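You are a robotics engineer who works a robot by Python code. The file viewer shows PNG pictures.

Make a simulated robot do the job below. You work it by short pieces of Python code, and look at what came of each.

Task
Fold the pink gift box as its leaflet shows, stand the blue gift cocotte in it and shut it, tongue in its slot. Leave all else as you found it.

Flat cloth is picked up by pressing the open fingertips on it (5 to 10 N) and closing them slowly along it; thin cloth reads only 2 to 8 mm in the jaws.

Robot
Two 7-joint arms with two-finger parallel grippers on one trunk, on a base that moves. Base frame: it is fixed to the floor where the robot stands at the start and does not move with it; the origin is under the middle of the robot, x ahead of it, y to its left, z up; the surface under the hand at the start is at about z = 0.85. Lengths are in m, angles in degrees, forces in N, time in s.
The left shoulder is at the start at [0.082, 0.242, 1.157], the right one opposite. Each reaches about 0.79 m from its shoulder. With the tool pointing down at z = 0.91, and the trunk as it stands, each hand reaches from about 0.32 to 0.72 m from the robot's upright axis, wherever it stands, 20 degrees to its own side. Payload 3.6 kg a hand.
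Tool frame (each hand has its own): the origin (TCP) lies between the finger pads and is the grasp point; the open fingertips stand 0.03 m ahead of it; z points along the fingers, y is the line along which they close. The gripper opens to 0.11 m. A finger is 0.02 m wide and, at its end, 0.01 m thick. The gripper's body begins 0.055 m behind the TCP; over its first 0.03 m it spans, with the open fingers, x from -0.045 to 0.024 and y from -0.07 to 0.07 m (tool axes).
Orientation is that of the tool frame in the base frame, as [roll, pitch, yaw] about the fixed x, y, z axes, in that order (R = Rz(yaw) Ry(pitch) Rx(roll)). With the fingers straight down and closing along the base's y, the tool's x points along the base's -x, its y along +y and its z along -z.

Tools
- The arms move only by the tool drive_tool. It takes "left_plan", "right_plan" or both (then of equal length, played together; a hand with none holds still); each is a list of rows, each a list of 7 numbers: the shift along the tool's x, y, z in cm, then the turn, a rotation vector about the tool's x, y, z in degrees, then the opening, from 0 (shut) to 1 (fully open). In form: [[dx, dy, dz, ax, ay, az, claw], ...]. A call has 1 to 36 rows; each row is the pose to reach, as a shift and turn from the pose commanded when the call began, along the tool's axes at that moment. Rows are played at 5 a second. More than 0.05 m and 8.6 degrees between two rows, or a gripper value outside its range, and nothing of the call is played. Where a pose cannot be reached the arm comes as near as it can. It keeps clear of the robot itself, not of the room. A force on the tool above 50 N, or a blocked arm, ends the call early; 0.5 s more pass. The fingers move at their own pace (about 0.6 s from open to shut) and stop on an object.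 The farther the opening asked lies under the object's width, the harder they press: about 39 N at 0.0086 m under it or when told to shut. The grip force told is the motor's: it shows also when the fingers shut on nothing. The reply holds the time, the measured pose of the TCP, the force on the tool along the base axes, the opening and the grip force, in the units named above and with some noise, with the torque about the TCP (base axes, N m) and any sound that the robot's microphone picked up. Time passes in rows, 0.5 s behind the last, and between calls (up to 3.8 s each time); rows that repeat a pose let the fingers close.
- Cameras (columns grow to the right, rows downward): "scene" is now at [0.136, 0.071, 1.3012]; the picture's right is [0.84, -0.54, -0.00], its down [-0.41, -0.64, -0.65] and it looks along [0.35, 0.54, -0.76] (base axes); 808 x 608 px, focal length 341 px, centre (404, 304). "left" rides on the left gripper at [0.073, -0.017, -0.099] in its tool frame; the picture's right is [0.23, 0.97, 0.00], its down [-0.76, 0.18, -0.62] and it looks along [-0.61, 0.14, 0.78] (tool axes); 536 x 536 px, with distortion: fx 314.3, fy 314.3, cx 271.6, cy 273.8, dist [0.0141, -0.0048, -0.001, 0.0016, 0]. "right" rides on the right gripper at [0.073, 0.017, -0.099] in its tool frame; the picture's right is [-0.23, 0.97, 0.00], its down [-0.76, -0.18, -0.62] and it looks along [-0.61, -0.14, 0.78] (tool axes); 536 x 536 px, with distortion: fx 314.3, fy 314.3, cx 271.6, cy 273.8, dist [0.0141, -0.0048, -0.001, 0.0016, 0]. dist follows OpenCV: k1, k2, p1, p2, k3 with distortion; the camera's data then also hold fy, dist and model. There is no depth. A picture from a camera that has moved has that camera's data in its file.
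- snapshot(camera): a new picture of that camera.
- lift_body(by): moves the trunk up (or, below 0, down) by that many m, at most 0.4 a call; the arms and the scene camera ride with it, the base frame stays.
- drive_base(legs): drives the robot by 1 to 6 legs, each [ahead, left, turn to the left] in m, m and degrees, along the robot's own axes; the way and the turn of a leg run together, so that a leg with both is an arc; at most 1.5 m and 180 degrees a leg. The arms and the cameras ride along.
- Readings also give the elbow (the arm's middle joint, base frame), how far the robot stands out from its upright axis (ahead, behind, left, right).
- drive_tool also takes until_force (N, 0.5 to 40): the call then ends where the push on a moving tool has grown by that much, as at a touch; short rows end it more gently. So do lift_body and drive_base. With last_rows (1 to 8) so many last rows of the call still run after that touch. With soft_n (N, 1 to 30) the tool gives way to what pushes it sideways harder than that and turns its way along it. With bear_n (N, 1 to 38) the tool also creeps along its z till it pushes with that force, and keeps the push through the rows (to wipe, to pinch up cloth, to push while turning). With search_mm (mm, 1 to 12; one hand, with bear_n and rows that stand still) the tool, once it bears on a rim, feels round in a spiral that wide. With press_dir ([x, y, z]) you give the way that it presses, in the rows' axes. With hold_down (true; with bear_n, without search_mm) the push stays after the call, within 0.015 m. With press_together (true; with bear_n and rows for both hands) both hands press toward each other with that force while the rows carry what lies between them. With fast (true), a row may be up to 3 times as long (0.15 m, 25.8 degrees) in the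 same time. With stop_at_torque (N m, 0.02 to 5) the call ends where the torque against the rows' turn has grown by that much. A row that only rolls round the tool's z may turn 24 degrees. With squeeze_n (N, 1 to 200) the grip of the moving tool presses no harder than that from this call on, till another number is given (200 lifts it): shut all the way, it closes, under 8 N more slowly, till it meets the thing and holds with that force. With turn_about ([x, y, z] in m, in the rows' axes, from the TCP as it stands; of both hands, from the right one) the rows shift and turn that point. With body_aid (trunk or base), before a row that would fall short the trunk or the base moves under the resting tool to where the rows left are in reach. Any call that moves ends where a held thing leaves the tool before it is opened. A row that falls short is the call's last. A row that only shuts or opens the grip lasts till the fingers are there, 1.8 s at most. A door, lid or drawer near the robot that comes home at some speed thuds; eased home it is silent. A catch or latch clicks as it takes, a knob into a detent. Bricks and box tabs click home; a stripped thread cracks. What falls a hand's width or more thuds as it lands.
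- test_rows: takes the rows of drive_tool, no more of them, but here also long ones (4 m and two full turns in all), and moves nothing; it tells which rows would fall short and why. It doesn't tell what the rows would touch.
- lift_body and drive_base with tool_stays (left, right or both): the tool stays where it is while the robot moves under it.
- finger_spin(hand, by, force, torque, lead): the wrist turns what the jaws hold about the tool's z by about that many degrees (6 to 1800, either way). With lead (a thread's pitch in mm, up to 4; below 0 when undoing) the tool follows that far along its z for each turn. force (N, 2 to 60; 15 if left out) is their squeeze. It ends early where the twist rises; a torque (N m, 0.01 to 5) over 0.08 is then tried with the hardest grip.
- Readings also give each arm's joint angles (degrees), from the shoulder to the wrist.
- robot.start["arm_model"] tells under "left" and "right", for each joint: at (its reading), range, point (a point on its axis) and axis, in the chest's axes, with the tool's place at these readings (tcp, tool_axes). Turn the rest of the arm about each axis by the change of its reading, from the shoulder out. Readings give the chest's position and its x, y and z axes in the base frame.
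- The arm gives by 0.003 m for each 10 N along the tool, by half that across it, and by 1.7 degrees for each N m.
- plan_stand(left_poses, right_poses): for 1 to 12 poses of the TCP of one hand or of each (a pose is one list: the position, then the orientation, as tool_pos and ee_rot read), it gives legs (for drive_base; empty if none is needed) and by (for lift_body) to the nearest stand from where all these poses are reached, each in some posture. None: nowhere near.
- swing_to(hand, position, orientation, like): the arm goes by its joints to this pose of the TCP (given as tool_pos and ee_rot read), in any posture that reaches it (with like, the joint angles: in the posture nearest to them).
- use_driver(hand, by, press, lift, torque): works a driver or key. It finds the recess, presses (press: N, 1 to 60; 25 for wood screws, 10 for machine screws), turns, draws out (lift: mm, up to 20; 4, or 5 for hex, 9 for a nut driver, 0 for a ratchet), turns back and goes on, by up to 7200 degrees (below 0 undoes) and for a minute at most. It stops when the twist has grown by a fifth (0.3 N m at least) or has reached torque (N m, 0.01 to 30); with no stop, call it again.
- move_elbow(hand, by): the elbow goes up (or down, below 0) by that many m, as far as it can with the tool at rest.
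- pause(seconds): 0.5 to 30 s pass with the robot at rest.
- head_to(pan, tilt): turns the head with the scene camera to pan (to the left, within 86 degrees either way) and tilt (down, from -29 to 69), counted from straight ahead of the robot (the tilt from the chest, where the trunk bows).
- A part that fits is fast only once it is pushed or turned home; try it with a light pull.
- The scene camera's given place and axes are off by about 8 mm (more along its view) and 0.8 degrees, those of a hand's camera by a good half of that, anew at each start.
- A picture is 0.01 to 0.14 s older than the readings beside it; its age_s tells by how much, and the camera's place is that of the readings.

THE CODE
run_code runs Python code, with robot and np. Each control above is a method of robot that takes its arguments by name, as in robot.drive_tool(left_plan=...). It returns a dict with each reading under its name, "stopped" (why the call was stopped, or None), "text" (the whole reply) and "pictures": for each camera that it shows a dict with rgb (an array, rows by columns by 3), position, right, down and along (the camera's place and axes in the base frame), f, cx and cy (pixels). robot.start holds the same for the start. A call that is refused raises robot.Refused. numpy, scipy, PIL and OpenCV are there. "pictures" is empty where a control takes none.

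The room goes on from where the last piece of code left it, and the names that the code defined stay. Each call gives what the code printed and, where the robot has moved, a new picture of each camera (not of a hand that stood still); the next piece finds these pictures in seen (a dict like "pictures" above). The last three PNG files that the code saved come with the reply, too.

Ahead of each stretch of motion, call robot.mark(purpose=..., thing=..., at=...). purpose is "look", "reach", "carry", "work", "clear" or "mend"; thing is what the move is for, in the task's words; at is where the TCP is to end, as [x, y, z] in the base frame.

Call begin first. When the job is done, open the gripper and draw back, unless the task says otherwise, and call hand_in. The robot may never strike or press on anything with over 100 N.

Request:
begin()

```text
The code runs in /workdir/runs/start0.
time: 0.0
left_tool_pos: [0.0898, 0.5973, 1.0537]
left_ee_rot: [179.9, 0.0, 180.0]
left_ft_force: [-0.9, 0.1, -0.2]
left_moment: [0.0, 0.01, 0.04]
left_opening: 0.1098
left_finger_force: 0.1
left_joint angles: [92.5, 36.8, 73.1, 116.4, 27.3, 145.9, -31.6]
left_elbow: [0.3173, 0.4474, 1.1353]
right_tool_pos: [0.4884, 0.0155, 1.0119]
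right_ee_rot: [-179.9, 0.1, -179.9]
right_ft_force: [0.6, 0.0, -0.1]
right_moment: [0.01, 0.04, -0.01]
right_opening: 0.1101
right_finger_force: 0.1
right_joint angles: [117.3, 7.0, -104.1, 84.7, -100.6, 96.2, -135.2]
right_elbow: [0.3847, -0.2514, 1.2428]
trunk travel left (down, up): [-0.273, 0.49]
robot x, y, heading: [-0.0012, -0.0039, 0.1]
stands out: [0.548, 0.273, 0.668, 0.316]
chest position: [0.0615, 0.0015, 1.1601]
chest axes: [[0.9849, 0.0, -0.173], [0.0, 1.0, -0.0002], [0.173, 0.0002, 0.9849]]
head pan, tilt: [57.4, 49.7]
at 0 s; pictures: scene, right, left
```

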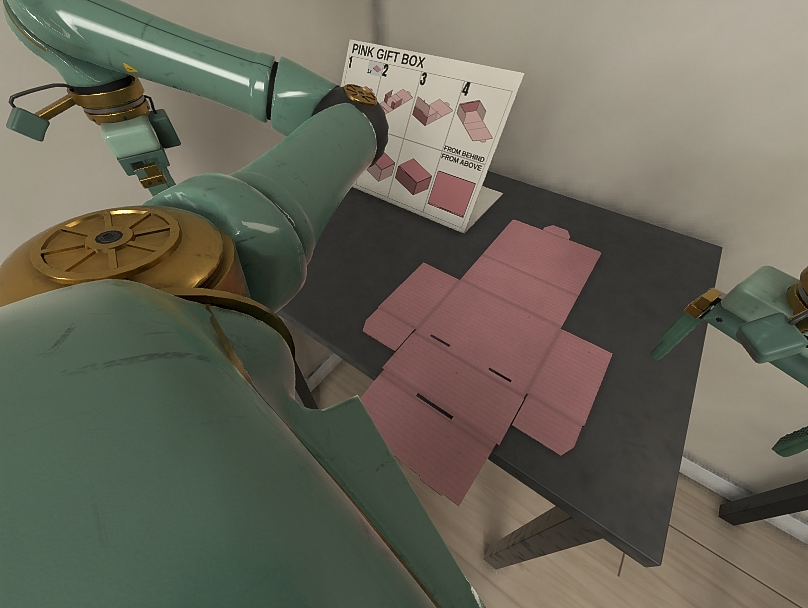

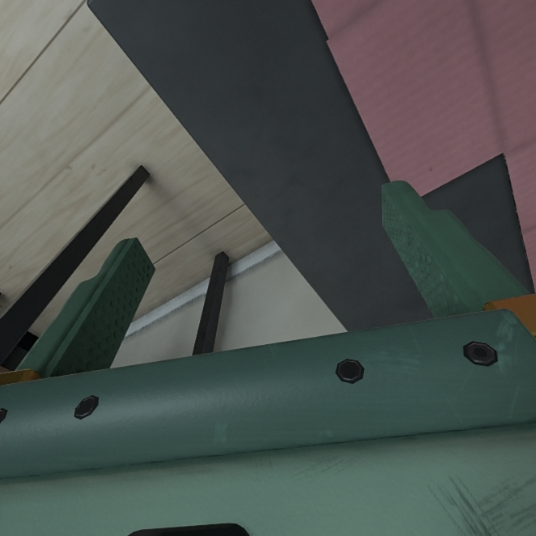

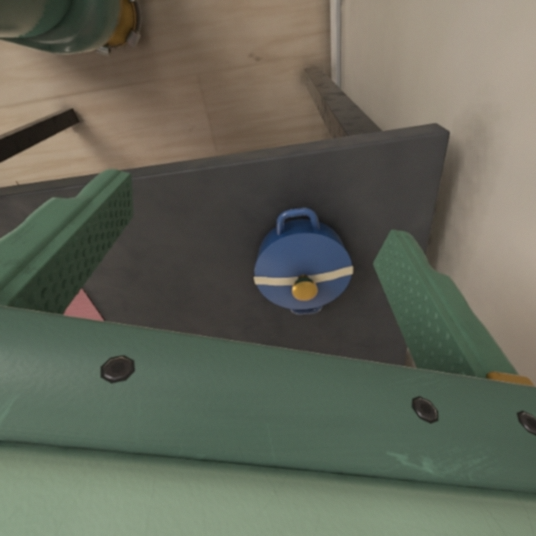

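```python
from PIL import Image
import cv2, json
S=robot.start
print({k:v for k,v in S.items() if k not in ('pictures','text')})
for k,p in S['pictures'].items():
    print(k,{a:b for a,b in p.items() if a!='rgb'})
def crop(p,box,scale,name):
    im=Image.fromarray(p['rgb'] if isinstance(p,dict) else p).crop(box)
    im=im.resize((int(im.width*scale),int(im.height*scale)),Image.LANCZOS)
    im.save(name)
crop(S['pictures']['scene'],(330,30,540,240),5,'a.png')
crop(S['pictures']['scene'],(340,200,640,520),4,'b.png')
```

```text
{'stopped': None, 'time': 0.0, 'left_tool_pos': [0.0898, 0.5973, 1.0537], 'left_ee_rot': [179.9, 0.0, 180.0], 'left_ft_force': [-0.9, 0.1, -0.2], 'left_moment': [0.0, 0.01, 0.04], 'left_opening': 0.1098, 'left_finger_force': 0.1, 'left_joint angles': [92.5, 36.8, 73.1, 116.4, 27.3, 145.9, -31.6], 'left_elbow': [0.3173, 0.4474, 1.1353], 'right_tool_pos': [0.4884, 0.0155, 1.0119], 'right_ee_rot': [-179.9, 0.1, -179.9], 'right_ft_force': [0.6, 0.0, -0.1], 'right_moment': [0.01, 0.04, -0.01], 'right_opening': 0.1101, 'right_finger_force': 0.1, 'right_joint angles': [117.3, 7.0, -104.1, 84.7, -100.6, 96.2, -135.2], 'right_elbow': [0.3847, -0.2514, 1.2428], 'trunk travel left (down, up)': [-0.273, 0.49], 'robot x, y, heading': [-0.0012, -0.0039, 0.1], 'stands out': [0.548, 0.273, 0.668, 0.316], 'chest position': [0.0615, 0.0015, 1.1601], 'chest axes': [[0.9849, 0.0, -0.173], [0.0, 1.0, -0.0002], [0.173, 0.0002, 0.9849]], 'head pan, tilt': [57.4, 49.7], 'arm_model': {'left': {'at': [92.52, 36.83, 73.08, 116.37, 27.3, 145.88, -31.59], 'range': [[-66.0, 170.0], [-23.0, 147.0], [-147.0, 147.0], [2.0, 144.0], [-164.0, 164.0], [-164.0, 164.0], [-172.0, 172.0]], 'point': [[0.0194, 0.1734, 0.0002], [0.0194, 0.2414, 0.0002], [0.0942, 0.2976, 0.0036], [0.2517, 0.4508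, 0.0191], [0.1839, 0.5151, 0.044], [0.0116, 0.5973, 0.0874], [0.0211, 0.5973, 0.0332]], 'axis': [[0.0, -1.0, -0.0002], [-0.0445, -0.0002, 0.999], [-0.7996, -0.5995, -0.0357], [0.1317, -0.2332, 0.9635], [0.8801, -0.4198, -0.2219], [0.3603, -0.7378, 0.5708], [-0.1729, -0.0003, 0.9849]], 'slides': [False, False, False, False, False, False, False], 'tcp': [0.0444, 0.5973, -0.0997], 'tool_axes': [[-0.9849, 0.0, -0.1729], [0.0, 1.0, 0.0003], [0.1729, 0.0003, -0.9849]]}, 'right': {'at': [117.3, 7.01, -104.13, 84.7, -100.6, 96.21, -135.17], 'range': [[-66.0, 170.0], [-23.0, 147.0], [-147.0, 147.0], [2.0, 144.0], [-164.0, 164.0], [-164.0, 164.0], [-172.0, 172.0]], 'point': [[0.0194, -0.1739, 0.0001], [0.0194, -0.242, 0.0001], [0.1019, -0.2534, 0.0428], [0.3008, -0.252, 0.1375], [0.3533, -0.1709, 0.1402], [0.4116, 0.0146, 0.1168], [0.4211, 0.0146, 0.0626]], 'axis': [[0.0, -1.0, -0.0002], [0.459, 0.0002, -0.8884], [0.8818, -0.1221, 0.4556], [-0.4187, 0.242, 0.8753], [0.2976, 0.9472, -0.1195], [-0.5147, 0.6143, -0.5981], [0.1727, 0.0, -0.985]], 'slides': [False, False, False, False, False, False, False], 'tcp': [0.4444, 0.0146, -0.0704], 'tool_axes': [[-0.985, 0.0003, -0.1727], [0.0003, 1.0, 0.0], [0.1727, 0.0, -0.985]]}}}
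scene {'position': array([0.136 , 0.071 , 1.3012]), 'right': array([ 8.420e-01, -5.395e-01, -3.000e-04]), 'down': array([-0.4119, -0.6425, -0.6462]), 'along': array([ 0.3484,  0.5442, -0.7632]), 'f': 341.2, 'cx': 404.0, 'cy': 304.0, 'age_s': 0.035}
right {'position': array([0.4149, 0.0327, 1.111 ]), 'right': array([ 2.288e-01,  9.735e-01, -7.000e-04]), 'down': array([ 0.762 , -0.1787,  0.6224]), 'along': array([ 0.6058, -0.143 , -0.7827]), 'f': 314.3, 'cx': 271.6, 'cy': 273.8, 'fy': 314.3, 'dist': array([ 0.0141, -0.0048, -0.001 ,  0.0016,  0.    ]), 'model': 'radial', 'age_s': 0.035}
left {'position': array([0.0169, 0.5828, 1.1525]), 'right': array([-2.265e-01,  9.740e-01,  4.000e-04]), 'down': array([0.7626, 0.1771, 0.6222]), 'along': array([ 0.6059,  0.1413, -0.7829]), 'f': 314.3, 'cx': 271.6, 'cy': 273.8, 'fy': 314.3, 'dist': array([ 0.0141, -0.0048, -0.001 ,  0.0016,  0.    ]), 'model': 'radial', 'age_s': 0.039}
at 0 s; pictures: a.png, b.png
```

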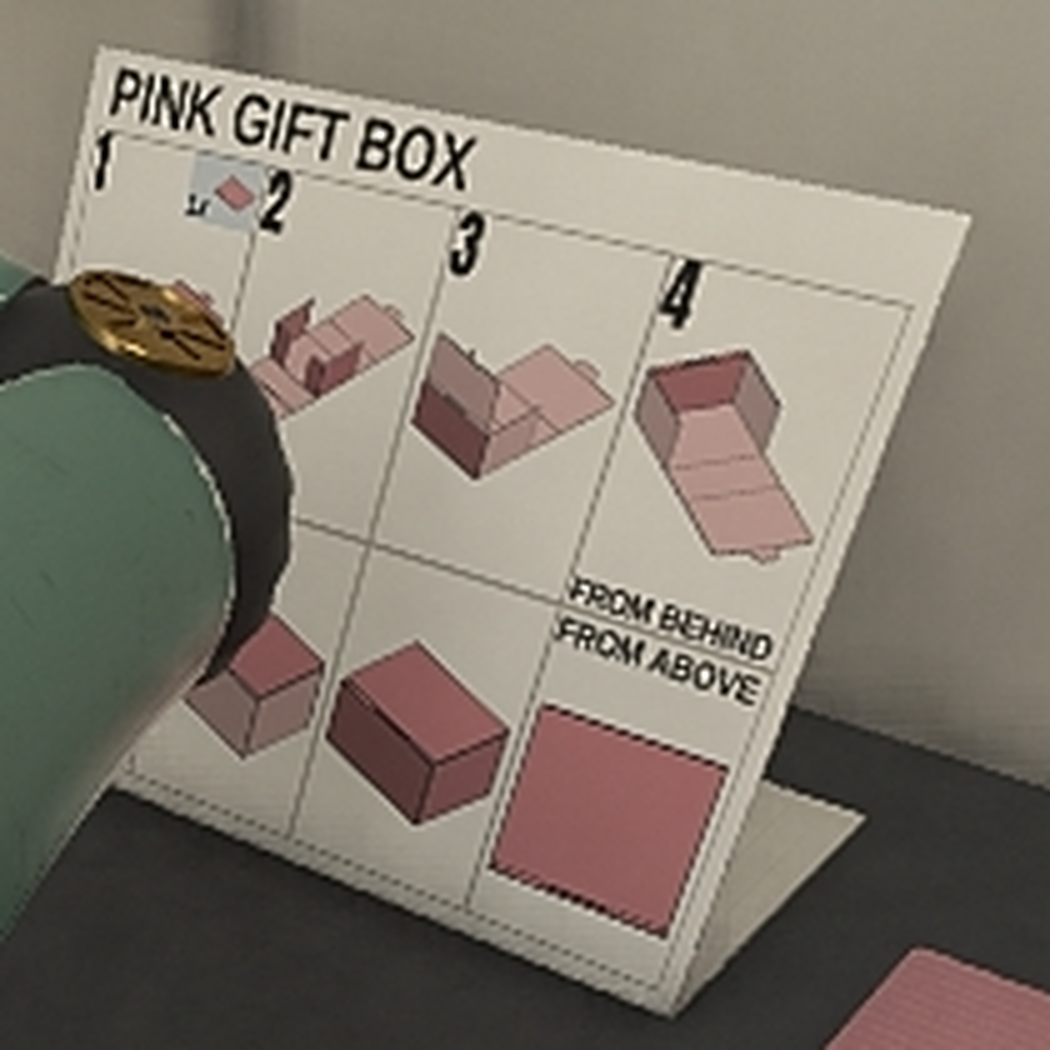

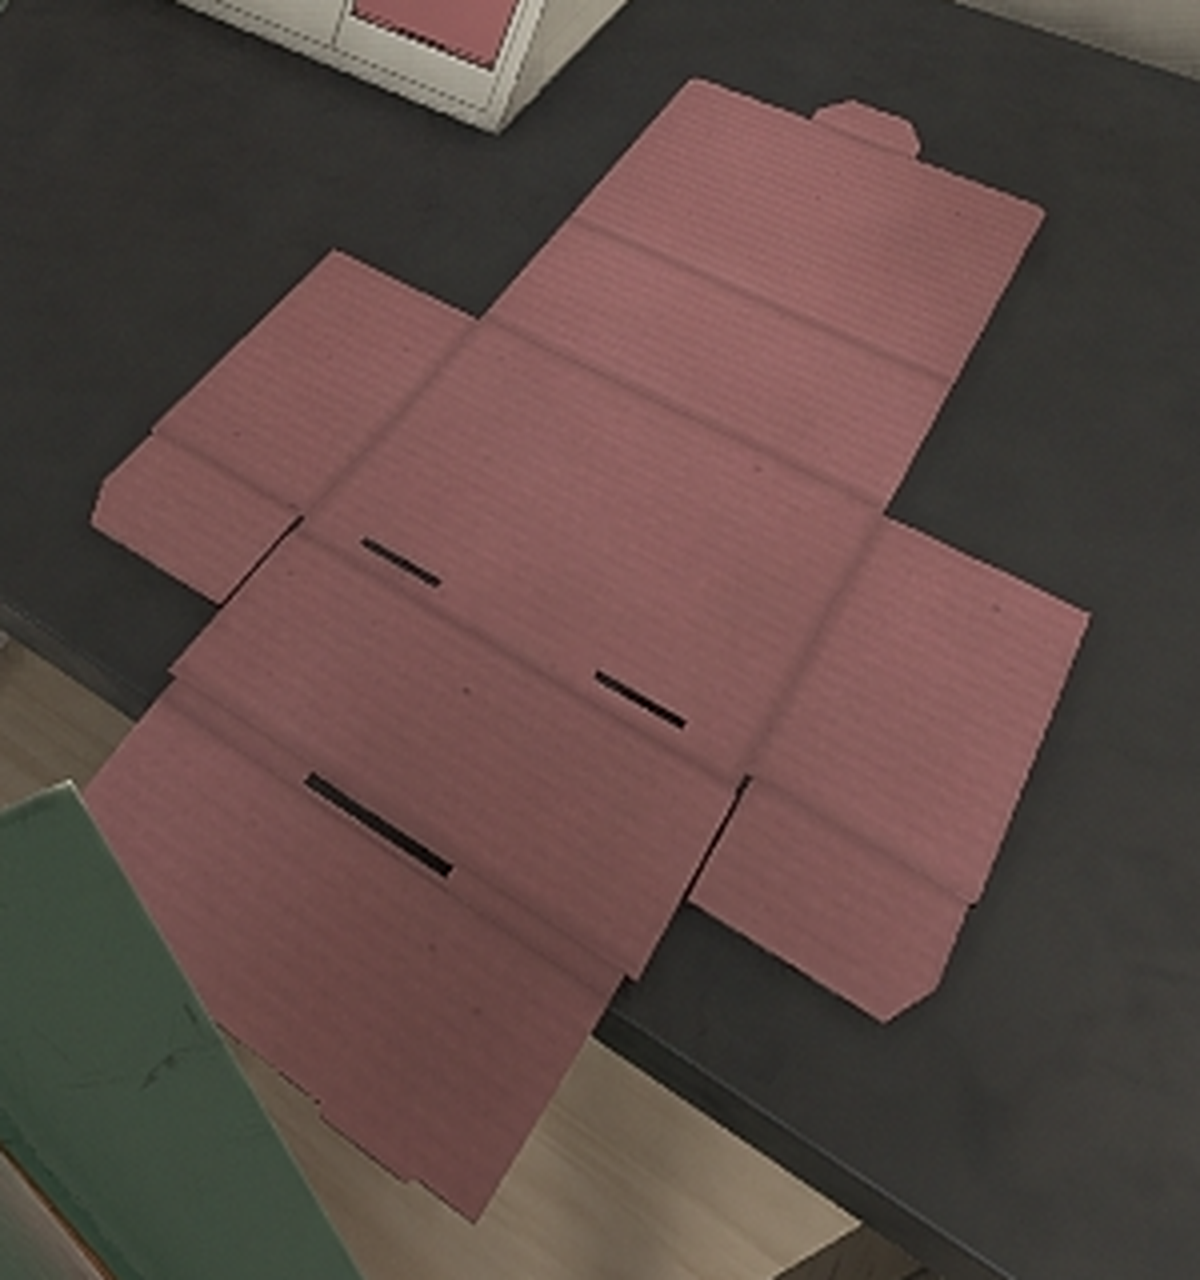

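```python
from scipy.spatial.transform import Rotation as Rot
def ray(p,u,v):
    if 'dist' in p:
        K=np.array([[p['f'],0,p['cx']],[0,p.get('fy',p['f']),p['cy']],[0,0,1]])
        x,y=cv2.undistortPoints(np.array([[[u,v]]],float),K,np.array(p['dist'])).ravel()
    else:
        x=(u-p['cx'])/p['f']; y=(v-p['cy'])/p['f']
    d=p['right']*x+p['down']*y+p['along']
    return np.array(p['position']),d/np.linalg.norm(d)
def onz(p,u,v,z):
    o,d=ray(p,u,v); return o+d*(z-o[2])/d[2]
def proj(p,P):
    P=np.atleast_2d(np.array(P,float))-p['position']
    c=np.stack([P@p['right'],P@p['down'],P@p['along']],1)
    if 'dist' in p:
        K=np.array([[p['f'],0,p['cx']],[0,p.get('fy',p['f']),p['cy']],[0,0,1]])
        return cv2.projectPoints(c,np.zeros(3),np.zeros(3),K,np.array(p['dist']))[0].reshape(-1,2)
    return np.stack([p['cx']+p['f']*c[:,0]/c[:,2],p['cy']+p['f']*c[:,1]/c[:,2]],1)
sc=S['pictures']['scene']
def bp(x,y): return (340+(x)/4-0.5,200+y/4-0.5)
pts={'baseBL':(480,319),'baseBR':(884,515),'baseFL':(302,517),'baseFR':(749,776),'LwB':(335,248),'LwF':(152,431),'RwB':(1090,614),'RwF':(976,906),
'lidL':(694,77),'lidR':(1046,210),'backL':(575,214),'backR':(951,385),'frontL':(169,668),'frontR':(637,981),'innerR':(476,1223),'earR1':(690,899),'earR2':(884,1022),'earR3':(937,990),'earL1':(217,604),'earL2':(91,522),'earL3':(102,483),'tong1':(853,100),'tong2':(907,120),'tong0':(812,117),'tong3':(920,157),'slotA':(309,777),'slotB':(450,872),'s1a':(364,541),'s1b':(439,583),'s2a':(597,675),'s2b':(685,724)}
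W={k:onz(sc,*bp(*v),0.853) for k,v in pts.items()}
for k,v in W.items(): print(k,v.round(4))
for n,uv in {'tabFR':(661,562),'tabBR':(722,247),'tabF':(283,307),'tabB':(490,172),'leafR':(465,232),'leafL':(355,187)}.items(): print(n,onz(sc,*uv,0.85).round(4))
lc=S['pictures']['left']
for n,uv in {'tabFL':(449,131),'tabF':(130,177),'tabL':(430,250),'coc':(303,262)}.items(): print(n,onz(lc,*uv,0.85).round(4))
rc=S['pictures']['right']
for n,uv in {'tabFR':(88,3),'tabR':(345,330),'RwF':(328,40),'baseBR':(503,154)}.items(): print(n,onz(rc,*uv,0.85).round(4))
```

```text
baseBL [0.4584 0.3857 0.853 ]
baseBR [0.5266 0.2101 0.853 ]
baseFL [0.3272 0.3367 0.853 ]
baseFR [0.397  0.1582 0.853 ]
LwB [0.4296 0.4608 0.853 ]
LwF [0.2986 0.4089 0.853 ]
RwB [0.5561 0.1354 0.853 ]
RwF [0.4263 0.0848 0.853 ]
lidL [0.6724 0.4675 0.853 ]
lidR [0.7409 0.2939 0.853 ]
backL [0.5431 0.4172 0.853 ]
backR [0.6071 0.2423 0.853 ]
frontL [0.2469 0.3057 0.853 ]
frontR [0.3154 0.1273 0.853 ]
innerR [0.23  0.102 0.853]
earR1 [0.3484 0.1375 0.853 ]
earR2 [0.3719 0.0763 0.853 ]
earR3 [0.3937 0.0738 0.853 ]
earL1 [0.2766 0.32   0.853 ]
earL2 [0.2541 0.3806 0.853 ]
earL3 [0.2673 0.3958 0.853 ]
tong1 [0.7295 0.4065 0.853 ]
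tong2 [0.7401 0.3792 0.853 ]
tong0 [0.6999 0.4081 0.853 ]
tong3 [0.7214 0.355  0.853 ]
slotA [0.2664 0.2415 0.853 ]
slotB [0.2871 0.1876 0.853 ]
s1a [0.3415 0.3135 0.853 ]
s1b [0.3546 0.2814 0.853 ]
s2a [0.3791 0.2175 0.853 ]
s2b [0.3924 0.1852 0.853 ]
tabFR [ 0.3779 -0.0544  0.85  ]
tabBR [0.9633 0.1734 0.85  ]
tabF [0.1631 0.4994 0.85  ]
tabB [0.7689 0.6483 0.85  ]
leafR [0.5577 0.4908 0.85  ]
leafL [0.4432 0.7725 0.85  ]
tabFL [0.0557 0.7553 0.85  ]
tabF [0.1641 0.4738 0.85  ]
tabL [0.1756 0.8075 0.85  ]
coc [0.225  0.6698 0.85  ]
tabFR [ 0.3798 -0.0778  0.85  ]
tabR [0.7239 0.0529 0.85  ]
RwF [0.4327 0.0666 0.85  ]
baseBR [0.5394 0.195  0.85  ]
at 0 s; pictures: none, as the robot has not moved
```

```python
def avg(cam,n=6):
    ps=[robot.snapshot(camera=cam)['pictures'][cam] for i in range(n)]
    p=dict(ps[-1]); p['rgb']=np.mean([q['rgb'].astype(float) for q in ps],0).round().astype(np.uint8)
    return p
def sheet(items,name):
    ims=[]
    for p,box,s in items:
        im=Image.fromarray(p['rgb']).crop(box); ims.append(im.resize((int(im.width*s),int(im.height*s)),Image.BICUBIC))
    o=Image.new('RGB',(sum(i.width for i in ims),max(i.height for i in ims))); x=0
    for i in ims: o.paste(i,(x,0)); x+=i.width
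    o.save(name)
def br(p,g=1.8):
    q=dict(p); q['rgb']=np.clip(p['rgb'].astype(float)*g,0,255).astype(np.uint8); return q
sheet([(sc,(0,40,200,220),4),(br(sc,1.4),(640,250,808,470),4)],'a.png')
sheet([(br(rc),(20,220,180,390),4),(br(rc),(360,130,536,330),4)],'b.png')
sheet([(br(lc,1.4),(230,190,380,330),5),(br(lc,1.4),(360,210,536,400),4)],'c.png')
```

```text
at 0 s; pictures: a.png, b.png, c.png
```

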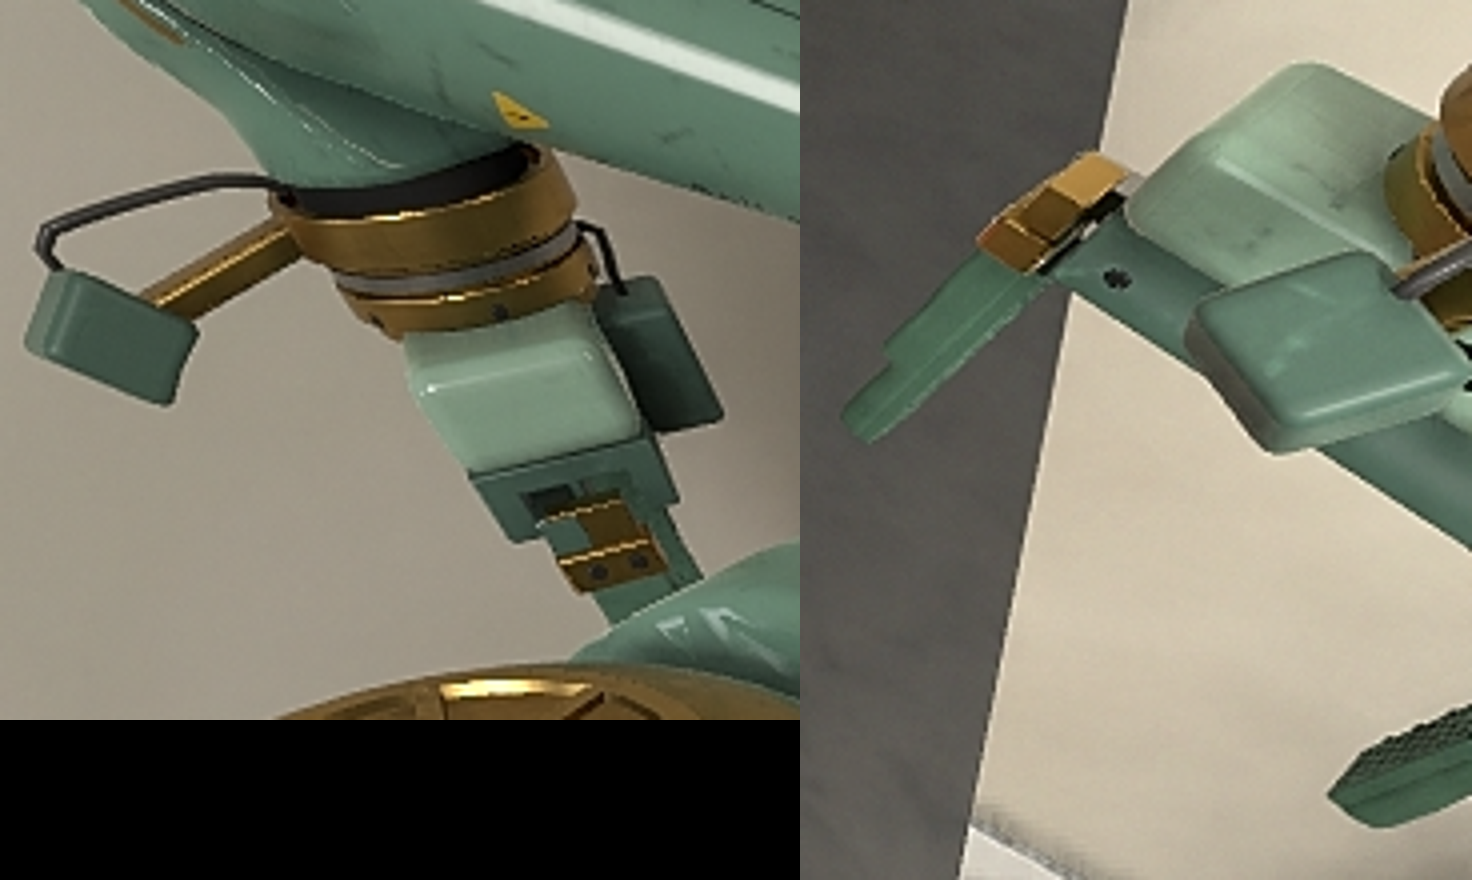

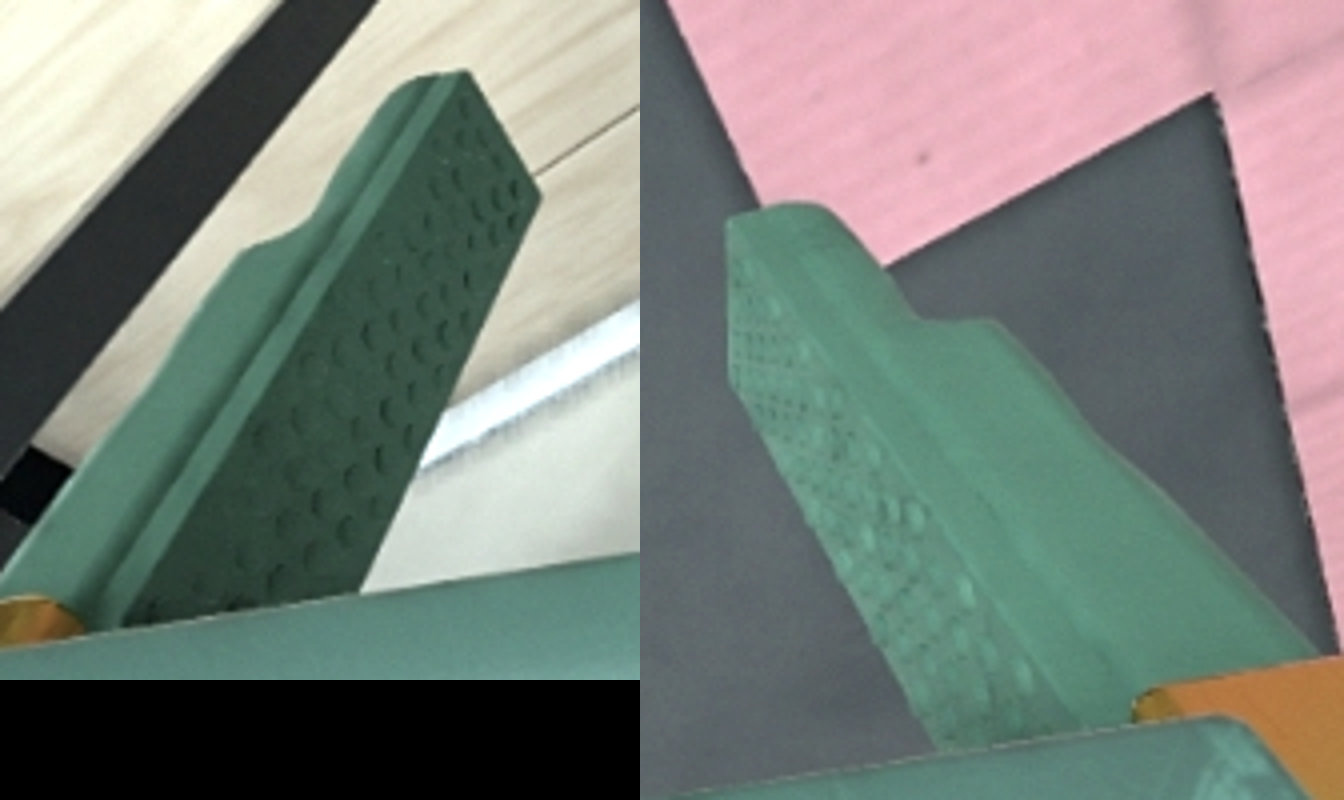

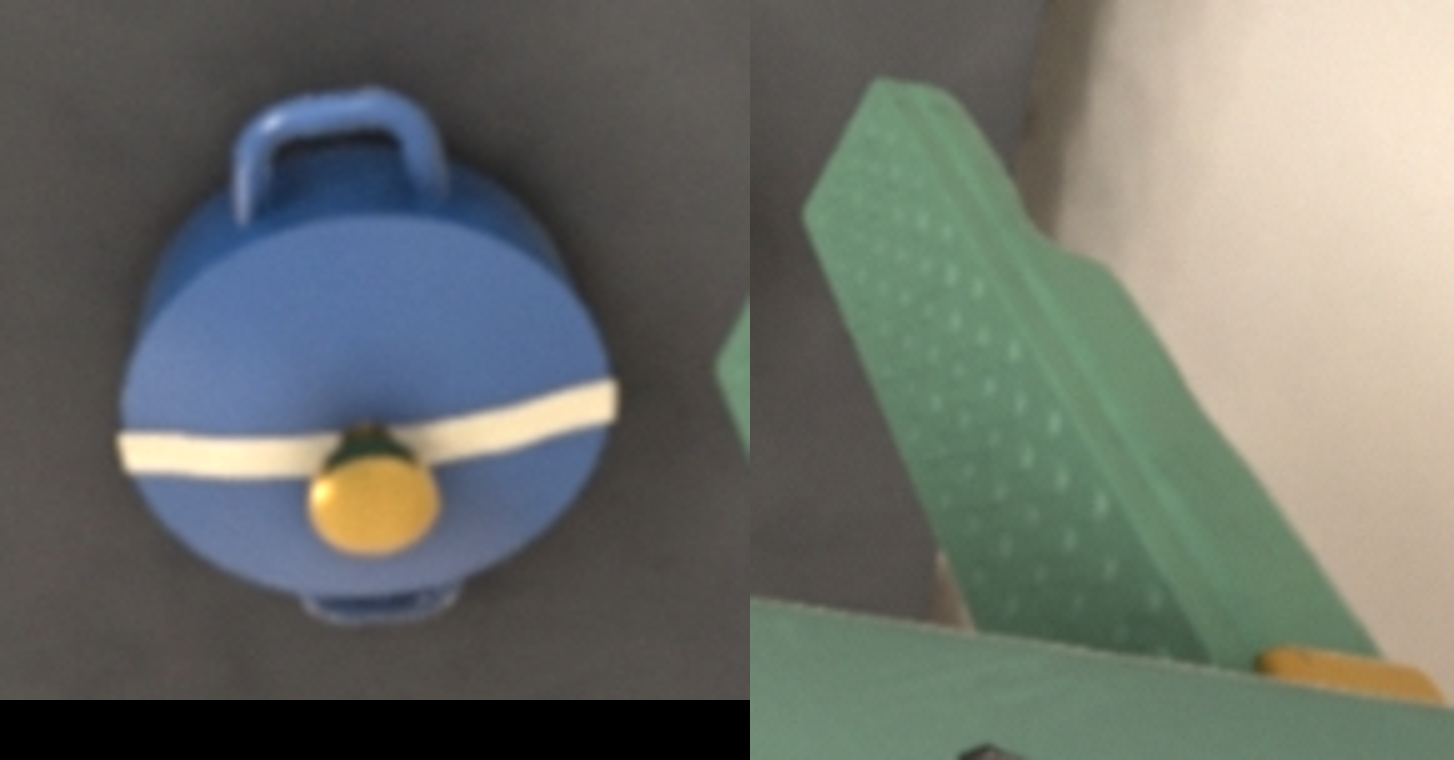

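```python
from scipy.optimize import least_squares
np.set_printoptions(precision=4,suppress=True,linewidth=170)
AM=S['arm_model']
def U(v): v=np.array(v,float); return v/np.linalg.norm(v)
def rv(a,deg):
    a=U(a); t=np.radians(deg); K=np.array([[0,-a[2],a[1]],[a[2],0,-a[0]],[-a[1],a[0],0]])
    return np.eye(3)+np.sin(t)*K+(1-np.cos(t))*K@K
def fk(h,q):
    m=AM[h]; R=np.eye(3); t=np.zeros(3); P=[];A=[]
    for i in range(7):
        p=np.array(m['point'][i]); a=np.array(m['axis'][i])
        P.append(R@p+t);A.append(R@a)
        Ri=rv(a,q[i]-m['at'][i]); t=t+R@(p-Ri@p); R=R@Ri
    return R@np.array(m['tcp'])+t, R@np.array(m['tool_axes']).T, np.array(P),np.array(A)
def ik(h,p,R,q0,it=60):
    q=np.array(q0,float); lo,hi=np.array(AM[h]['range']).T
    for k in range(it):
        pp,RR,P,A=fk(h,q)
        e=np.r_[p-pp,0.2*Rot.from_matrix(R@RR.T).as_rotvec()]
        J=np.vstack([np.cross(A,pp-P).T,0.2*A.T])
        Ji=J.T@np.linalg.inv(J@J.T+1e-4*np.eye(6))
        s=(q-(lo+hi)/2)/((hi-lo)/2)
        dq=np.degrees(Ji@e)-(np.eye(7)-Ji@J)@(s**5)*(8 if k<it-8 else 0)
        dq*=min(1,15/np.abs(dq).max()) if np.abs(dq).max()>0 else 1
        q=np.clip(q+dq,lo+1,hi-1)
    return q,np.linalg.norm(e)
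def ori(z,x):
    z=U(z); x=np.array(x,float); x=U(x-z*(x@z)); return np.column_stack([x,np.cross(z,x),z])
Cp=np.array(S['chest position']); CR=np.array(S['chest axes']).T
for h in ('left','right'):
    p,R,P,A=fk(h,S[h+'_joint angles']); print(Cp+CR@p,S[h+'_tool_pos'],Cp+CR@P[3])
print('wall',onz(lc,332,5,0),onz(lc,333,85,0),'leg',onz(lc,312,72,0),onz(lc,76,117,0),onz(sc,490,560,0))
keys={'left':[('edge',(0,.16,0),(0,-.12,-1),(-1,0,0)),('wall',(0,.06,.06),(0,-.7,-.7),(-1,0,0)),('ear0',(-.11,.115,.025),(.3,-.3,-1),(-1,0,0)),('ear1',(-.07,.06,.025),(.3,-.2,-1),(-1,0,0)),
 ('hold',(.05,.04,0),(0,0,-1),(-1,0,0)),('holdB',(.055,.06,0),(-.42,-.1,-.9),(-1,0,0)),('holdC',(.055,.05,0),(-.45,-.1,-.9),(0,1,0)),('pinch',(.05,.094,.06),(-.1,0,-1),(-1,0,0)),('coc',(-.07,.44,.05),(0,0,-1),(-1,0,0)),('lidedge',(.17,.11,0),(0.3,-.12,-1),(-1,0,0)),('lidpinch',(.07,.07,.2),(0,-1,0),(0,0,1)),('lidpinch2',(-.05,.07,.1),(0,-1,0),(-1,0,0))],
'right':[('hold',(0,-.03,0),(0,.4,-1),(-1,0,0)),('edge',(0,-.16,0),(0,.12,-1),(-1,0,0)),('wall',(0,-.06,.06),(0,.7,-.7),(-1,0,0)),('ear0',(-.11,-.115,.025),(.3,.3,-1),(-1,0,0)),('ear1',(-.07,-.06,.025),(.3,.2,-1),(-1,0,0)),
 ('front0',(-.21,-.07,-.02),(0,.7,-.7),(0,-1,0)),('front1',(-.085,-.07,.14),(0,.7,-.7),(0,-1,0)),('roll',(0,-.05,.09),(0,.4,-.9),(0,-1,0)),('squeeze',(-.07,0,.02),(0,0,-1),(0,-1,0)),('lidedge',(.17,-.11,0),(0.3,.12,-1),(-1,0,0))]}
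for D,dz in [(0.44,0),(0.48,0),(0.52,0),(0.44,0.1),(0.48,0.1)]:
    print('D',D,'dz',dz)
    for h in keys:
        q=S[h+'_joint angles']
        for n,tip,z,x in keys[h]:
            R=ori(z,x); p=np.array(tip)+[D,0,0.85]-0.03*R[:,2]
            q,e=ik(h,CR.T@(p-Cp-[0,0,dz]),CR.T@R,q)
            print('  ',h,n,q.round(0),'ERR %.3f'%e if e>0.002 else '')
```

```text
[0.0881 0.5987 1.054 ] [0.0898, 0.5973, 1.0537] [0.3128 0.4522 1.1352]
[0.487  0.0163 1.014 ] [0.4884, 0.0155, 1.0119] [ 0.3815 -0.2504  1.2436]
wall [-0.0553  0.7374  0.    ] [0.1241 0.8066 0.    ] leg [0.1059 0.7315 0.    ] [0.4061 0.002  0.    ] [ 0.3983 -0.006   0.    ]
D 0.44 dz 0
   left edge [ 45. -22.  29. 125.  32. 163.  54.] ERR 0.273
   left wall [135. -22. 146. 119.  70.  96.  79.] ERR 0.138
   left ear0 [154. -22. 146. 143. 110.  68.  51.] ERR 0.277
   left ear1 [161. -22. 146. 143. 119.  57.  62.] ERR 0.366
   left hold [142. -22. 146. 119.  66.  44. 137.] ERR 0.340
   left holdB [118. -22. 146.  71.  24.  92. 141.] ERR 0.148
   left holdC [116. -22. 146.  67.  22.  95.  54.] ERR 0.148
   left pinch [143. -22. 146. 107.  42.  63. 138.] ERR 0.231
   left coc [124. -14. 121. 120.  61.  68.  65.] 
   left lidedge [127. -22. 146.  91.  72.  41. 125.] ERR 0.187
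   left lidpinch [126. -18. 146.  96.  32. 163. 133.] ERR 0.040
   left lidpinch2 [116. -18. 146. 115.  24. 163.  13.] ERR 0.068
   right hold [  95.   32. -104.  109. -112.   64. -120.] 
   right edge [ 102.   44. -109.  115. -116.   79. -132.] 
   right wall [  83.   51.  -86.  115.  -94.   54. -140.] 
   right ear0 [  96.   50. -109.  143. -155.   83.  -94.] ERR 0.053
   right ear1 [ 107.   29. -114.  137. -145.   80.  -85.] 
   right front0 [  85.   59. -127.  143. -160.   33. -170.] ERR 0.036
   right front1 [ 105.   60.  -98.  137.  -90.   49. -171.] ERR 0.146
   right roll [ 116.   36. -113.  115.  -91.   58. -171.] ERR 0.148
   right squeeze [ 124.    2. -126.  113.  -92.   58. -171.] ERR 0.058
   right lidedge [ 103.   25. -113.   83. -115.   64. -134.] 
D 0.48 dz 0
   left edge [ 49. -22.  32. 113.  42. 163.  62.] ERR 0.233
   left wall [131. -22. 146. 109.  68.  96.  86.] ERR 0.119
   left ear0 [149. -22. 146. 143. 112.  65.  58.] ERR 0.246
   left ear1 [155. -22. 146. 143. 121.  54.  69.] ERR 0.349
   left hold [135. -22. 146. 103.  52.  50. 145.] ERR 0.303
   left holdB [107. -22. 144.  46.  19. 105. 143.] ERR 0.078
   left holdC [104. -22. 141.  40.  18. 110.  56.] ERR 0.074
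   left pinch [136. -22. 146.  92.  35.  68. 143.] ERR 0.200
   left coc [121. -15. 120. 112.  58.  72.  72.] 
   left lidedge [120. -22. 146.  74.  58.  45. 139.] ERR 0.129
   left lidpinch [121. -17. 146.  85.  39. 163. 144.] ERR 0.016
   left lidpinch2 [115. -18. 146. 107.  28. 163.  21.] ERR 0.058
   right hold [  95.   29. -102.  100. -106.   65. -129.] 
   right edge [ 102.   40. -109.  105. -112.   78. -139.] 
   right wall [  82.   46.  -83.  105.  -91.   59. -148.] 
   right ear0 [  96.   50. -106.  142. -148.   79. -100.] 
   right ear1 [ 106.   30. -112.  129. -140.   76.  -93.] 
   right front0 [  97.   53. -134.  141. -152.   24. -165.] 
   right front1 [ 150.   34. -146.  129. -163.  -22.  -93.] ERR 0.060
   right roll [ 145.    6. -146.  106. -163.  -32.  -75.] ERR 0.093
   right squeeze [ 149.  -22. -146.  105. -163.  -31.  -51.] ERR 0.086
   right lidedge [ 132.   -6. -146.   80. -163.  -31.   17.] ERR 0.255
D 0.52 dz 0
   left edge [ 51. -22.  30.  98.  57. 163.  75.] ERR 0.151
   left wall [127. -22. 146.  97.  67.  96.  93.] ERR 0.093
   left ear0 [146. -22. 146. 143. 111.  62.  66.] ERR 0.237
   left ear1 [152. -22. 146. 143. 121.  51.  78.] ERR 0.348
   left hold [127. -22. 146.  84.  40.  57. 153.] ERR 0.252
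   left holdB [ 90. -16. 103.   3.  41. 127. 148.] ERR 0.021
   left holdC [ 87. -22.  73.  18.  66. 134.  50.] ERR 0.022
   left pinch [ 68. -22.  37.  80.  39. 163.  83.] ERR 0.232
   left coc [ 88. -20.  83. 103.  61. 118.  59.] 
   left lidedge [ 66. -21.  21.  52. 124. 105. 146.] 
   left lidpinch [ 66. -13.  38.  63. 141. 163. 171.] ERR 0.152
   left lidpinch2 [ 33. -17.  28.  96. 163. 163. 117.] ERR 0.074
   right hold [  95.   26. -101.   89. -102.   67. -139.] 
   right edge [ 102.   36. -109.   94. -108.   79. -146.] 
   right wall [  82.   42.  -81.   95.  -89.   64. -156.] 
   right ear0 [  97.   49. -105.  134. -141.   74. -105.] 
   right ear1 [ 106.   30. -111.  121. -135.   73. -100.] 
   right front0 [ 107.   47. -141.  135. -146.   13. -159.] 
   right front1 [ 145.   32. -146.  120. -163.  -28.  -90.] ERR 0.047
   right roll [ 140.    6. -146.   96. -163.  -39.  -71.] ERR 0.094
   right squeeze [ 145.  -22. -146.   97. -163.  -37.  -50.] ERR 0.115
   right lidedge [ 122.   -4. -146.   59. -163.  -44.   24.] ERR 0.232
D 0.44 dz 0.1
   left edge [ 22. -15.   2. 106. 101. 158. 107.] 
   left wall [ 22. -15.   7. 106. 145. 157. 123.] 
   left ear0 [-10. -14. -10. 138. 133. 129. 138.] 
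   left ear1 [ -1. -15. -22. 127. 121. 128. 147.] 
   left hold [ 34. -19. -16.  81. 115. 141. 144.] 
   left holdB [ 53. -16.  -4.  48. 116. 157. 128.] 
   left holdC [ 56. -15.  -9.  43. 127. 152.  48.] 
   left pinch [ 40. -22.  14.  92.  57. 163.  89.] ERR 0.164
   left coc [ 67. -22.  82. 114.  79. 121.  51.] 
   left lidedge [ 42. -20.   8.  73. 132. 104. 147.] 
   left lidpinch [ 43. -14.  30.  82. 154. 163. 171.] ERR 0.143
   left lidpinch2 [ 15. -17.  28.  98. 163. 163. 101.] ERR 0.078
   right hold [  84.   28. -108.  100. -117.   55. -121.] 
   right edge [  90.   40. -113.  106. -123.   68. -129.] 
   right wall [  72.   47.  -90.  106.  -95.   45. -148.] 
   right ear0 [  83.   46. -118.  139. -163.   74.  -89.] ERR 0.041
   right ear1 [  91.   27. -120.  127. -161.   77.  -84.] 
   right front0 [  65.   54. -120.  129. -163.   24. -171.] ERR 0.014
   right front1 [ 129.   37. -146.  133. -141.   -3. -141.] ERR 0.048
   right roll [ 134.    4. -146.  113. -152.  -12. -103.] ERR 0.116
   right squeeze [ 137.  -22. -146.  107. -163.  -14.  -58.] ERR 0.128
   right lidedge [ 124.   -8. -146.   87. -163.  -11.   -0.] ERR 0.273
D 0.48 dz 0.1
   left edge [ 29. -12.   1.  96. 111. 152. 117.] 
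   left wall [ 30. -17.  12.  96. 143. 154. 122.] 
   left ear0 [ -2. -14.  -7. 132. 132. 132. 137.] 
   left ear1 [  6. -16. -18. 120. 123. 129. 147.] 
   left hold [ 42. -20. -10.  69. 120. 132. 149.] 
   left holdB [ 75. -19.  41.  11. 104. 119. 149.] ERR 0.003
   left holdC [ 72. -21.  34.  18. 108. 125.  59.] ERR 0.013
   left pinch [ 47. -22.   3.  75.  84. 163. 109.] ERR 0.016
   left coc [ 65. -20.  76. 106.  79. 123.  58.] 
   left lidedge [ 52. -22.  19.  57. 130.  94. 149.] 
   left lidpinch [ 51. -16.  38.  70. 147. 163. 171.] ERR 0.117
   left lidpinch2 [ 23. -18.  31.  89. 163. 163. 101.] ERR 0.056
   right hold [  84.   25. -106.   90. -110.   56. -131.] 
   right edge [  90.   36. -112.   96. -117.   68. -136.] 
   right wall [  71.   43.  -86.   96.  -91.   51. -156.] 
   right ear0 [  77.   48. -106.  132. -163.   73. -101.] ERR 0.004
   right ear1 [  91.   28. -117.  121. -155.   72.  -91.] 
   right front0 [  76.   50. -127.  125. -160.   18. -167.] 
   right front1 [ 130.   33. -146.  125. -151.  -11. -124.] ERR 0.057
   right roll [ 131.    5. -146.  103. -163.  -20.  -87.] ERR 0.113
   right squeeze [ 134.  -22. -146.  100. -163.  -22.  -56.] ERR 0.149
   right lidedge [ 118.   -6. -146.   70. -163.  -26.   14.] ERR 0.270
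at 0 s; pictures: none, as the robot has not moved
```

```python
rng=np.random.default_rng(0)
def allik(h,p,R,n=30):
    lo,hi=np.array(AM[h]['range']).T; out=[]
    for i in range(n):
        q,e=ik(h,p,R,lo+(hi-lo)*rng.uniform(.1,.9,7),it=90)
        if e<0.002 and all(np.abs(q-o).max()>35 for o in out): out.append(q)
    return out
D=0.5
for h,names in (('left',['edge','coc','lidpinch2']),('right',['edge','squeeze','front1'])):
    for n,tip,z,x in keys[h]:
        if n in names:
          for sg in (1,-1):
            R=ori(z,np.array(x)*sg); p=np.array(tip)+[D,0,0.85]-0.03*R[:,2]
            print(h,n,sg)
            for q in allik(h,CR.T@(p-Cp),CR.T@R,20): print('    ',q.round(0),'elbow',(Cp+CR@fk(h,q)[2][3]).round(2))
```

```text
left edge 1
     [ 91.  40. -94. 100. 112. -90.  87.] elbow [0.34 0.42 1.11]
     [ 101.   38. -107.  100. -111.   80. -142.] elbow [0.34 0.41 1.15]
left edge -1
     [  76.   38.  -74.  100.  109. -107.  -88.] elbow [0.32 0.42 1.06]
     [  95.   39.  -99.  100. -117.   86.   35.] elbow [0.34 0.42 1.13]
left coc 1
     [ 90. -22.  86. 107.  61. 114.  57.] elbow [0.38 0.16 1.11]
     [  59.   78.  -50.  107. -135.  113.  170.] elbow [0.16 0.54 1.11]
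     [  87.   80.  -82.  107.  119. -104.   60.] elbow [0.16 0.55 1.14]
     [-28. 113.  17. 107. 123. -75.  47.] elbow [0.18 0.53 1.24]
     [  85.  -21.   80.  107.  -36. -122.  -42.] elbow [0.37 0.16 1.08]
     [  54.   77.  -44.  107.  119. -115.   64.] elbow [0.16 0.54 1.11]
     [119. -16. 118. 107. -81. -75. -63.] elbow [0.38 0.18 1.24]
left coc -1
     [127. -11. 127. 107.  53.  63. -98.] elbow [0.37 0.21 1.28]
     [  80.   80.  -75.  107. -128.  106.   -6.] elbow [0.16 0.55 1.14]
     [ -32.  109.   25.  107.  121.  -81. -130.] elbow [0.18 0.53 1.22]
     [110. -19. 108. 107. -69. -87. 120.] elbow [0.38 0.17 1.2 ]
     [-25. 117.  11. 107. -93.  69.   5.] elbow [0.19 0.52 1.26]
left lidpinch2 1
     [  94.   50. -122.  101. -138.  -55.  -37.] elbow [0.3  0.47 1.12]
     [ 23.  18.  -8. 101. 135. -95.  50.] elbow [0.17 0.33 0.87]
     [ 77.  54. -98. 101.  -6.  51. 132.] elbow [0.27 0.48 1.07]
     [  22.   12.   -2.  101. -111.  103.  171.] elbow [0.17 0.31 0.86]
left lidpinch2 -1
     [ 38.  45. -44. 101. -56.  60. -14.] elbow [0.21 0.45 0.96]
     [  99.   48. -129.  101. -131.  -57.  140.] elbow [0.31 0.46 1.13]
     [ 72.  54. -91. 101. -12.  50. -43.] elbow [0.26 0.48 1.06]
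right edge 1
     [ 85.  40. -85. 100. 111. -97.  89.] elbow [ 0.33 -0.42  1.09]
     [ 101.   39. -107.  100. -112.   80. -143.] elbow [ 0.34 -0.41  1.15]
right edge -1
     [  78.   39.  -77.  100.  110. -104.  -89.] elbow [ 0.32 -0.42  1.07]
     [  98.   39. -104.  100. -114.   82.   36.] elbow [ 0.34 -0.42  1.14]
right front1 1
     [ 85.  55. -74. 124. -95.  66. 135.] elbow [ 0.28 -0.48  1.11]
     [-39. 140.  36. 124. -25.  26. 101.] elbow [ 0.28 -0.43  1.3 ]
     [ 68.  50. -54. 124. 120. -81.  -2.] elbow [ 0.28 -0.46  1.05]
     [-53. 130.  56. 124. 138. -36. -35.] elbow [ 0.28 -0.47  1.24]
right front1 -1
     [  67.   49.  -53.  124. -107.   82.  -48.] elbow [ 0.28 -0.46  1.05]
     [ 111.   55. -105.  124.  128.  -48.  158.] elbow [ 0.28 -0.48  1.19]
     [  45.   25.  -21.  124.  126. -125. -161.] elbow [ 0.27 -0.37  0.94]
     [102.  56. -94. 124. -84.  54. -45.] elbow [ 0.28 -0.48  1.16]
     [-49. 132.  50. 124. 144. -33. 138.] elbow [ 0.28 -0.46  1.26]
right squeeze 1
     [  92.   14.  -93.  100.  114. -105.   30.] elbow [ 0.39 -0.29  1.11]
     [  95.   13.  -97.  100. -127.  100.  147.] elbow [ 0.39 -0.28  1.13]
right squeeze -1
     [  83.   13.  -83.  100.  114. -118. -145.] elbow [ 0.38 -0.28  1.07]
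     [ 134.  -10. -142.  100.  145.  -43.  171.] elbow [ 0.35 -0.17  1.31]
     [ 103.   12. -106.  100. -115.   88.  -28.] elbow [ 0.39 -0.28  1.17]
at 0 s; pictures: none, as the robot has not moved
```

```python
TH=np.radians(21.3); N=np.array([np.cos(TH),np.sin(TH),0]); T=np.array([-np.sin(TH),np.cos(TH),0]); RB=np.column_stack([N,T,[0,0,1]])
# leaflet top corners: along-edge direction from its foot
a=onz(sc,465,232,0.85); b=onz(sc,355,187,0.85); e=U(b-a)
o,d=ray(sc,524,73); tr=o+d*((a-o)@e)/(d@e); tl=onz(sc,350,39,tr[2]); print('leaflet',RB.T@a,RB.T@tr,RB.T@tl)
q0=np.array(S['left_joint angles'])
for tgt in ([0.47,0.2,0.98],[0.36,0.40,1.0]):
  R=ori((0,-.12,-1),(-1,0,0))
  for like in ([91,40,-94,100,112,-90,87],[101,38,-107,100,-111,80,-142]):
    q1,er=ik('left',CR.T@(np.array(tgt)-Cp),CR.T@R,like); print(tgt,q1.round(0),er)
    for s in np.linspace(0,1,9):
        p,RR,P,A=fk('left',q0+(q1-q0)*s); print('   tcp',(RB.T@(Cp+CR@p)).round(2),'elbow',(RB.T@(Cp+CR@P[3])).round(2))
```

```text
leaflet [0.6979 0.2547 0.85  ] [0.8407 0.2568 1.1057] [0.8322 0.658  1.1057]
[0.47, 0.2, 0.98] [ 101.   49.  -90.  111.  127. -103.   93.] 4.3808888274866246e-16
   tcp [0.3  0.53 1.05] elbow [0.46 0.31 1.14]
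   tcp [0.24 0.56 1.18] elbow [0.46 0.31 1.15]
   tcp [0.22 0.55 1.36] elbow [0.46 0.31 1.16]
   tcp [0.25 0.44 1.54] elbow [0.46 0.31 1.17]
   tcp [0.32 0.24 1.62] elbow [0.46 0.31 1.17]
   tcp [0.42 0.02 1.56] elbow [0.46 0.31 1.17]
   tcp [ 0.49 -0.1   1.37] elbow [0.46 0.31 1.17]
   tcp [ 0.52 -0.1   1.14] elbow [0.45 0.31 1.17]
   tcp [0.51 0.02 0.98] elbow [0.45 0.32 1.16]
[0.47, 0.2, 0.98] [ 113.   48. -105.  111. -107.   92. -147.] 5.484666934989436e-16
   tcp [0.3  0.53 1.05] elbow [0.46 0.31 1.14]
   tcp [0.25 0.5  1.17] elbow [0.46 0.31 1.16]
   tcp [0.21 0.43 1.28] elbow [0.46 0.31 1.17]
   tcp [0.2  0.31 1.35] elbow [0.46 0.31 1.19]
   tcp [0.23 0.17 1.36] elbow [0.46 0.3  1.2 ]
   tcp [0.29 0.05 1.32] elbow [0.45 0.3  1.2 ]
   tcp [ 0.36 -0.03  1.22] elbow [0.45 0.3  1.2 ]
   tcp [ 0.44 -0.04  1.1 ] elbow [0.45 0.31 1.2 ]
   tcp [0.51 0.02 0.98] elbow [0.45 0.32 1.2 ]
[0.36, 0.4, 1.0] [  92.   91.  -75.  124.  136. -111.   70.] 4.963237153019912e-16
   tcp [0.3  0.53 1.05] elbow [0.46 0.31 1.14]
   tcp [0.2  0.57 1.18] elbow [0.44 0.34 1.15]
   tcp [0.14 0.55 1.35] elbow [0.43 0.36 1.16]
   tcp [0.16 0.44 1.52] elbow [0.41 0.39 1.16]
   tcp [0.27 0.27 1.6 ] elbow [0.4  0.41 1.17]
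   tcp [0.42 0.12 1.53] elbow [0.38 0.43 1.17]
   tcp [0.53 0.07 1.35] elbow [0.35 0.45 1.17]
   tcp [0.55 0.13 1.14] elbow [0.33 0.46 1.16]
   tcp [0.48 0.24 1.  ] elbow [0.3  0.48 1.16]
[0.36, 0.4, 1.0] [  95.   91.  -78.  124. -117.  112. -171.] 0.04100305098007545
   tcp [0.3  0.53 1.05] elbow [0.46 0.31 1.14]
   tcp [0.22 0.5  1.15] elbow [0.44 0.34 1.15]
   tcp [0.17 0.43 1.25] elbow [0.43 0.36 1.16]
   tcp [0.17 0.33 1.3 ] elbow [0.41 0.39 1.17]
   tcp [0.22 0.22 1.32] elbow [0.4  0.41 1.17]
   tcp [0.3  0.15 1.28] elbow [0.38 0.43 1.17]
   tcp [0.39 0.14 1.2 ] elbow [0.35 0.44 1.17]
   tcp [0.45 0.17 1.1 ] elbow [0.33 0.46 1.17]
   tcp [0.48 0.24 1.  ] elbow [0.3  0.48 1.16]
at 0 s; pictures: none, as the robot has not moved
```

```python
def eul(R): return Rot.from_matrix(R).as_euler('xyz',degrees=True).tolist()
def mat(e): return Rot.from_euler('xyz',e,degrees=True).as_matrix()
R=ori((0,-.07,-1),(1,0,0)); tgt=np.array([0.47,0.26,1.0])
q1,er=ik('left',CR.T@(tgt-Cp),CR.T@R,[95,55,-95,110,-117,95,20]); print(q1,er)
robot.mark(purpose='reach',thing='pink gift box, left side wall',at=tgt.tolist())
try:
    r=robot.swing_to(hand='left',position=tgt.tolist(),orientation=eul(R),like=q1.tolist()); print(r['text'])
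except robot.Refused as e: print('refused',e)
```

```text
[ 110.9547   56.3658  -97.8746  110.1113 -114.0052  103.8652   20.6102] 4.015951080871542e-16
refused it found no way there; nothing moved
at 0 s; pictures: scene
```

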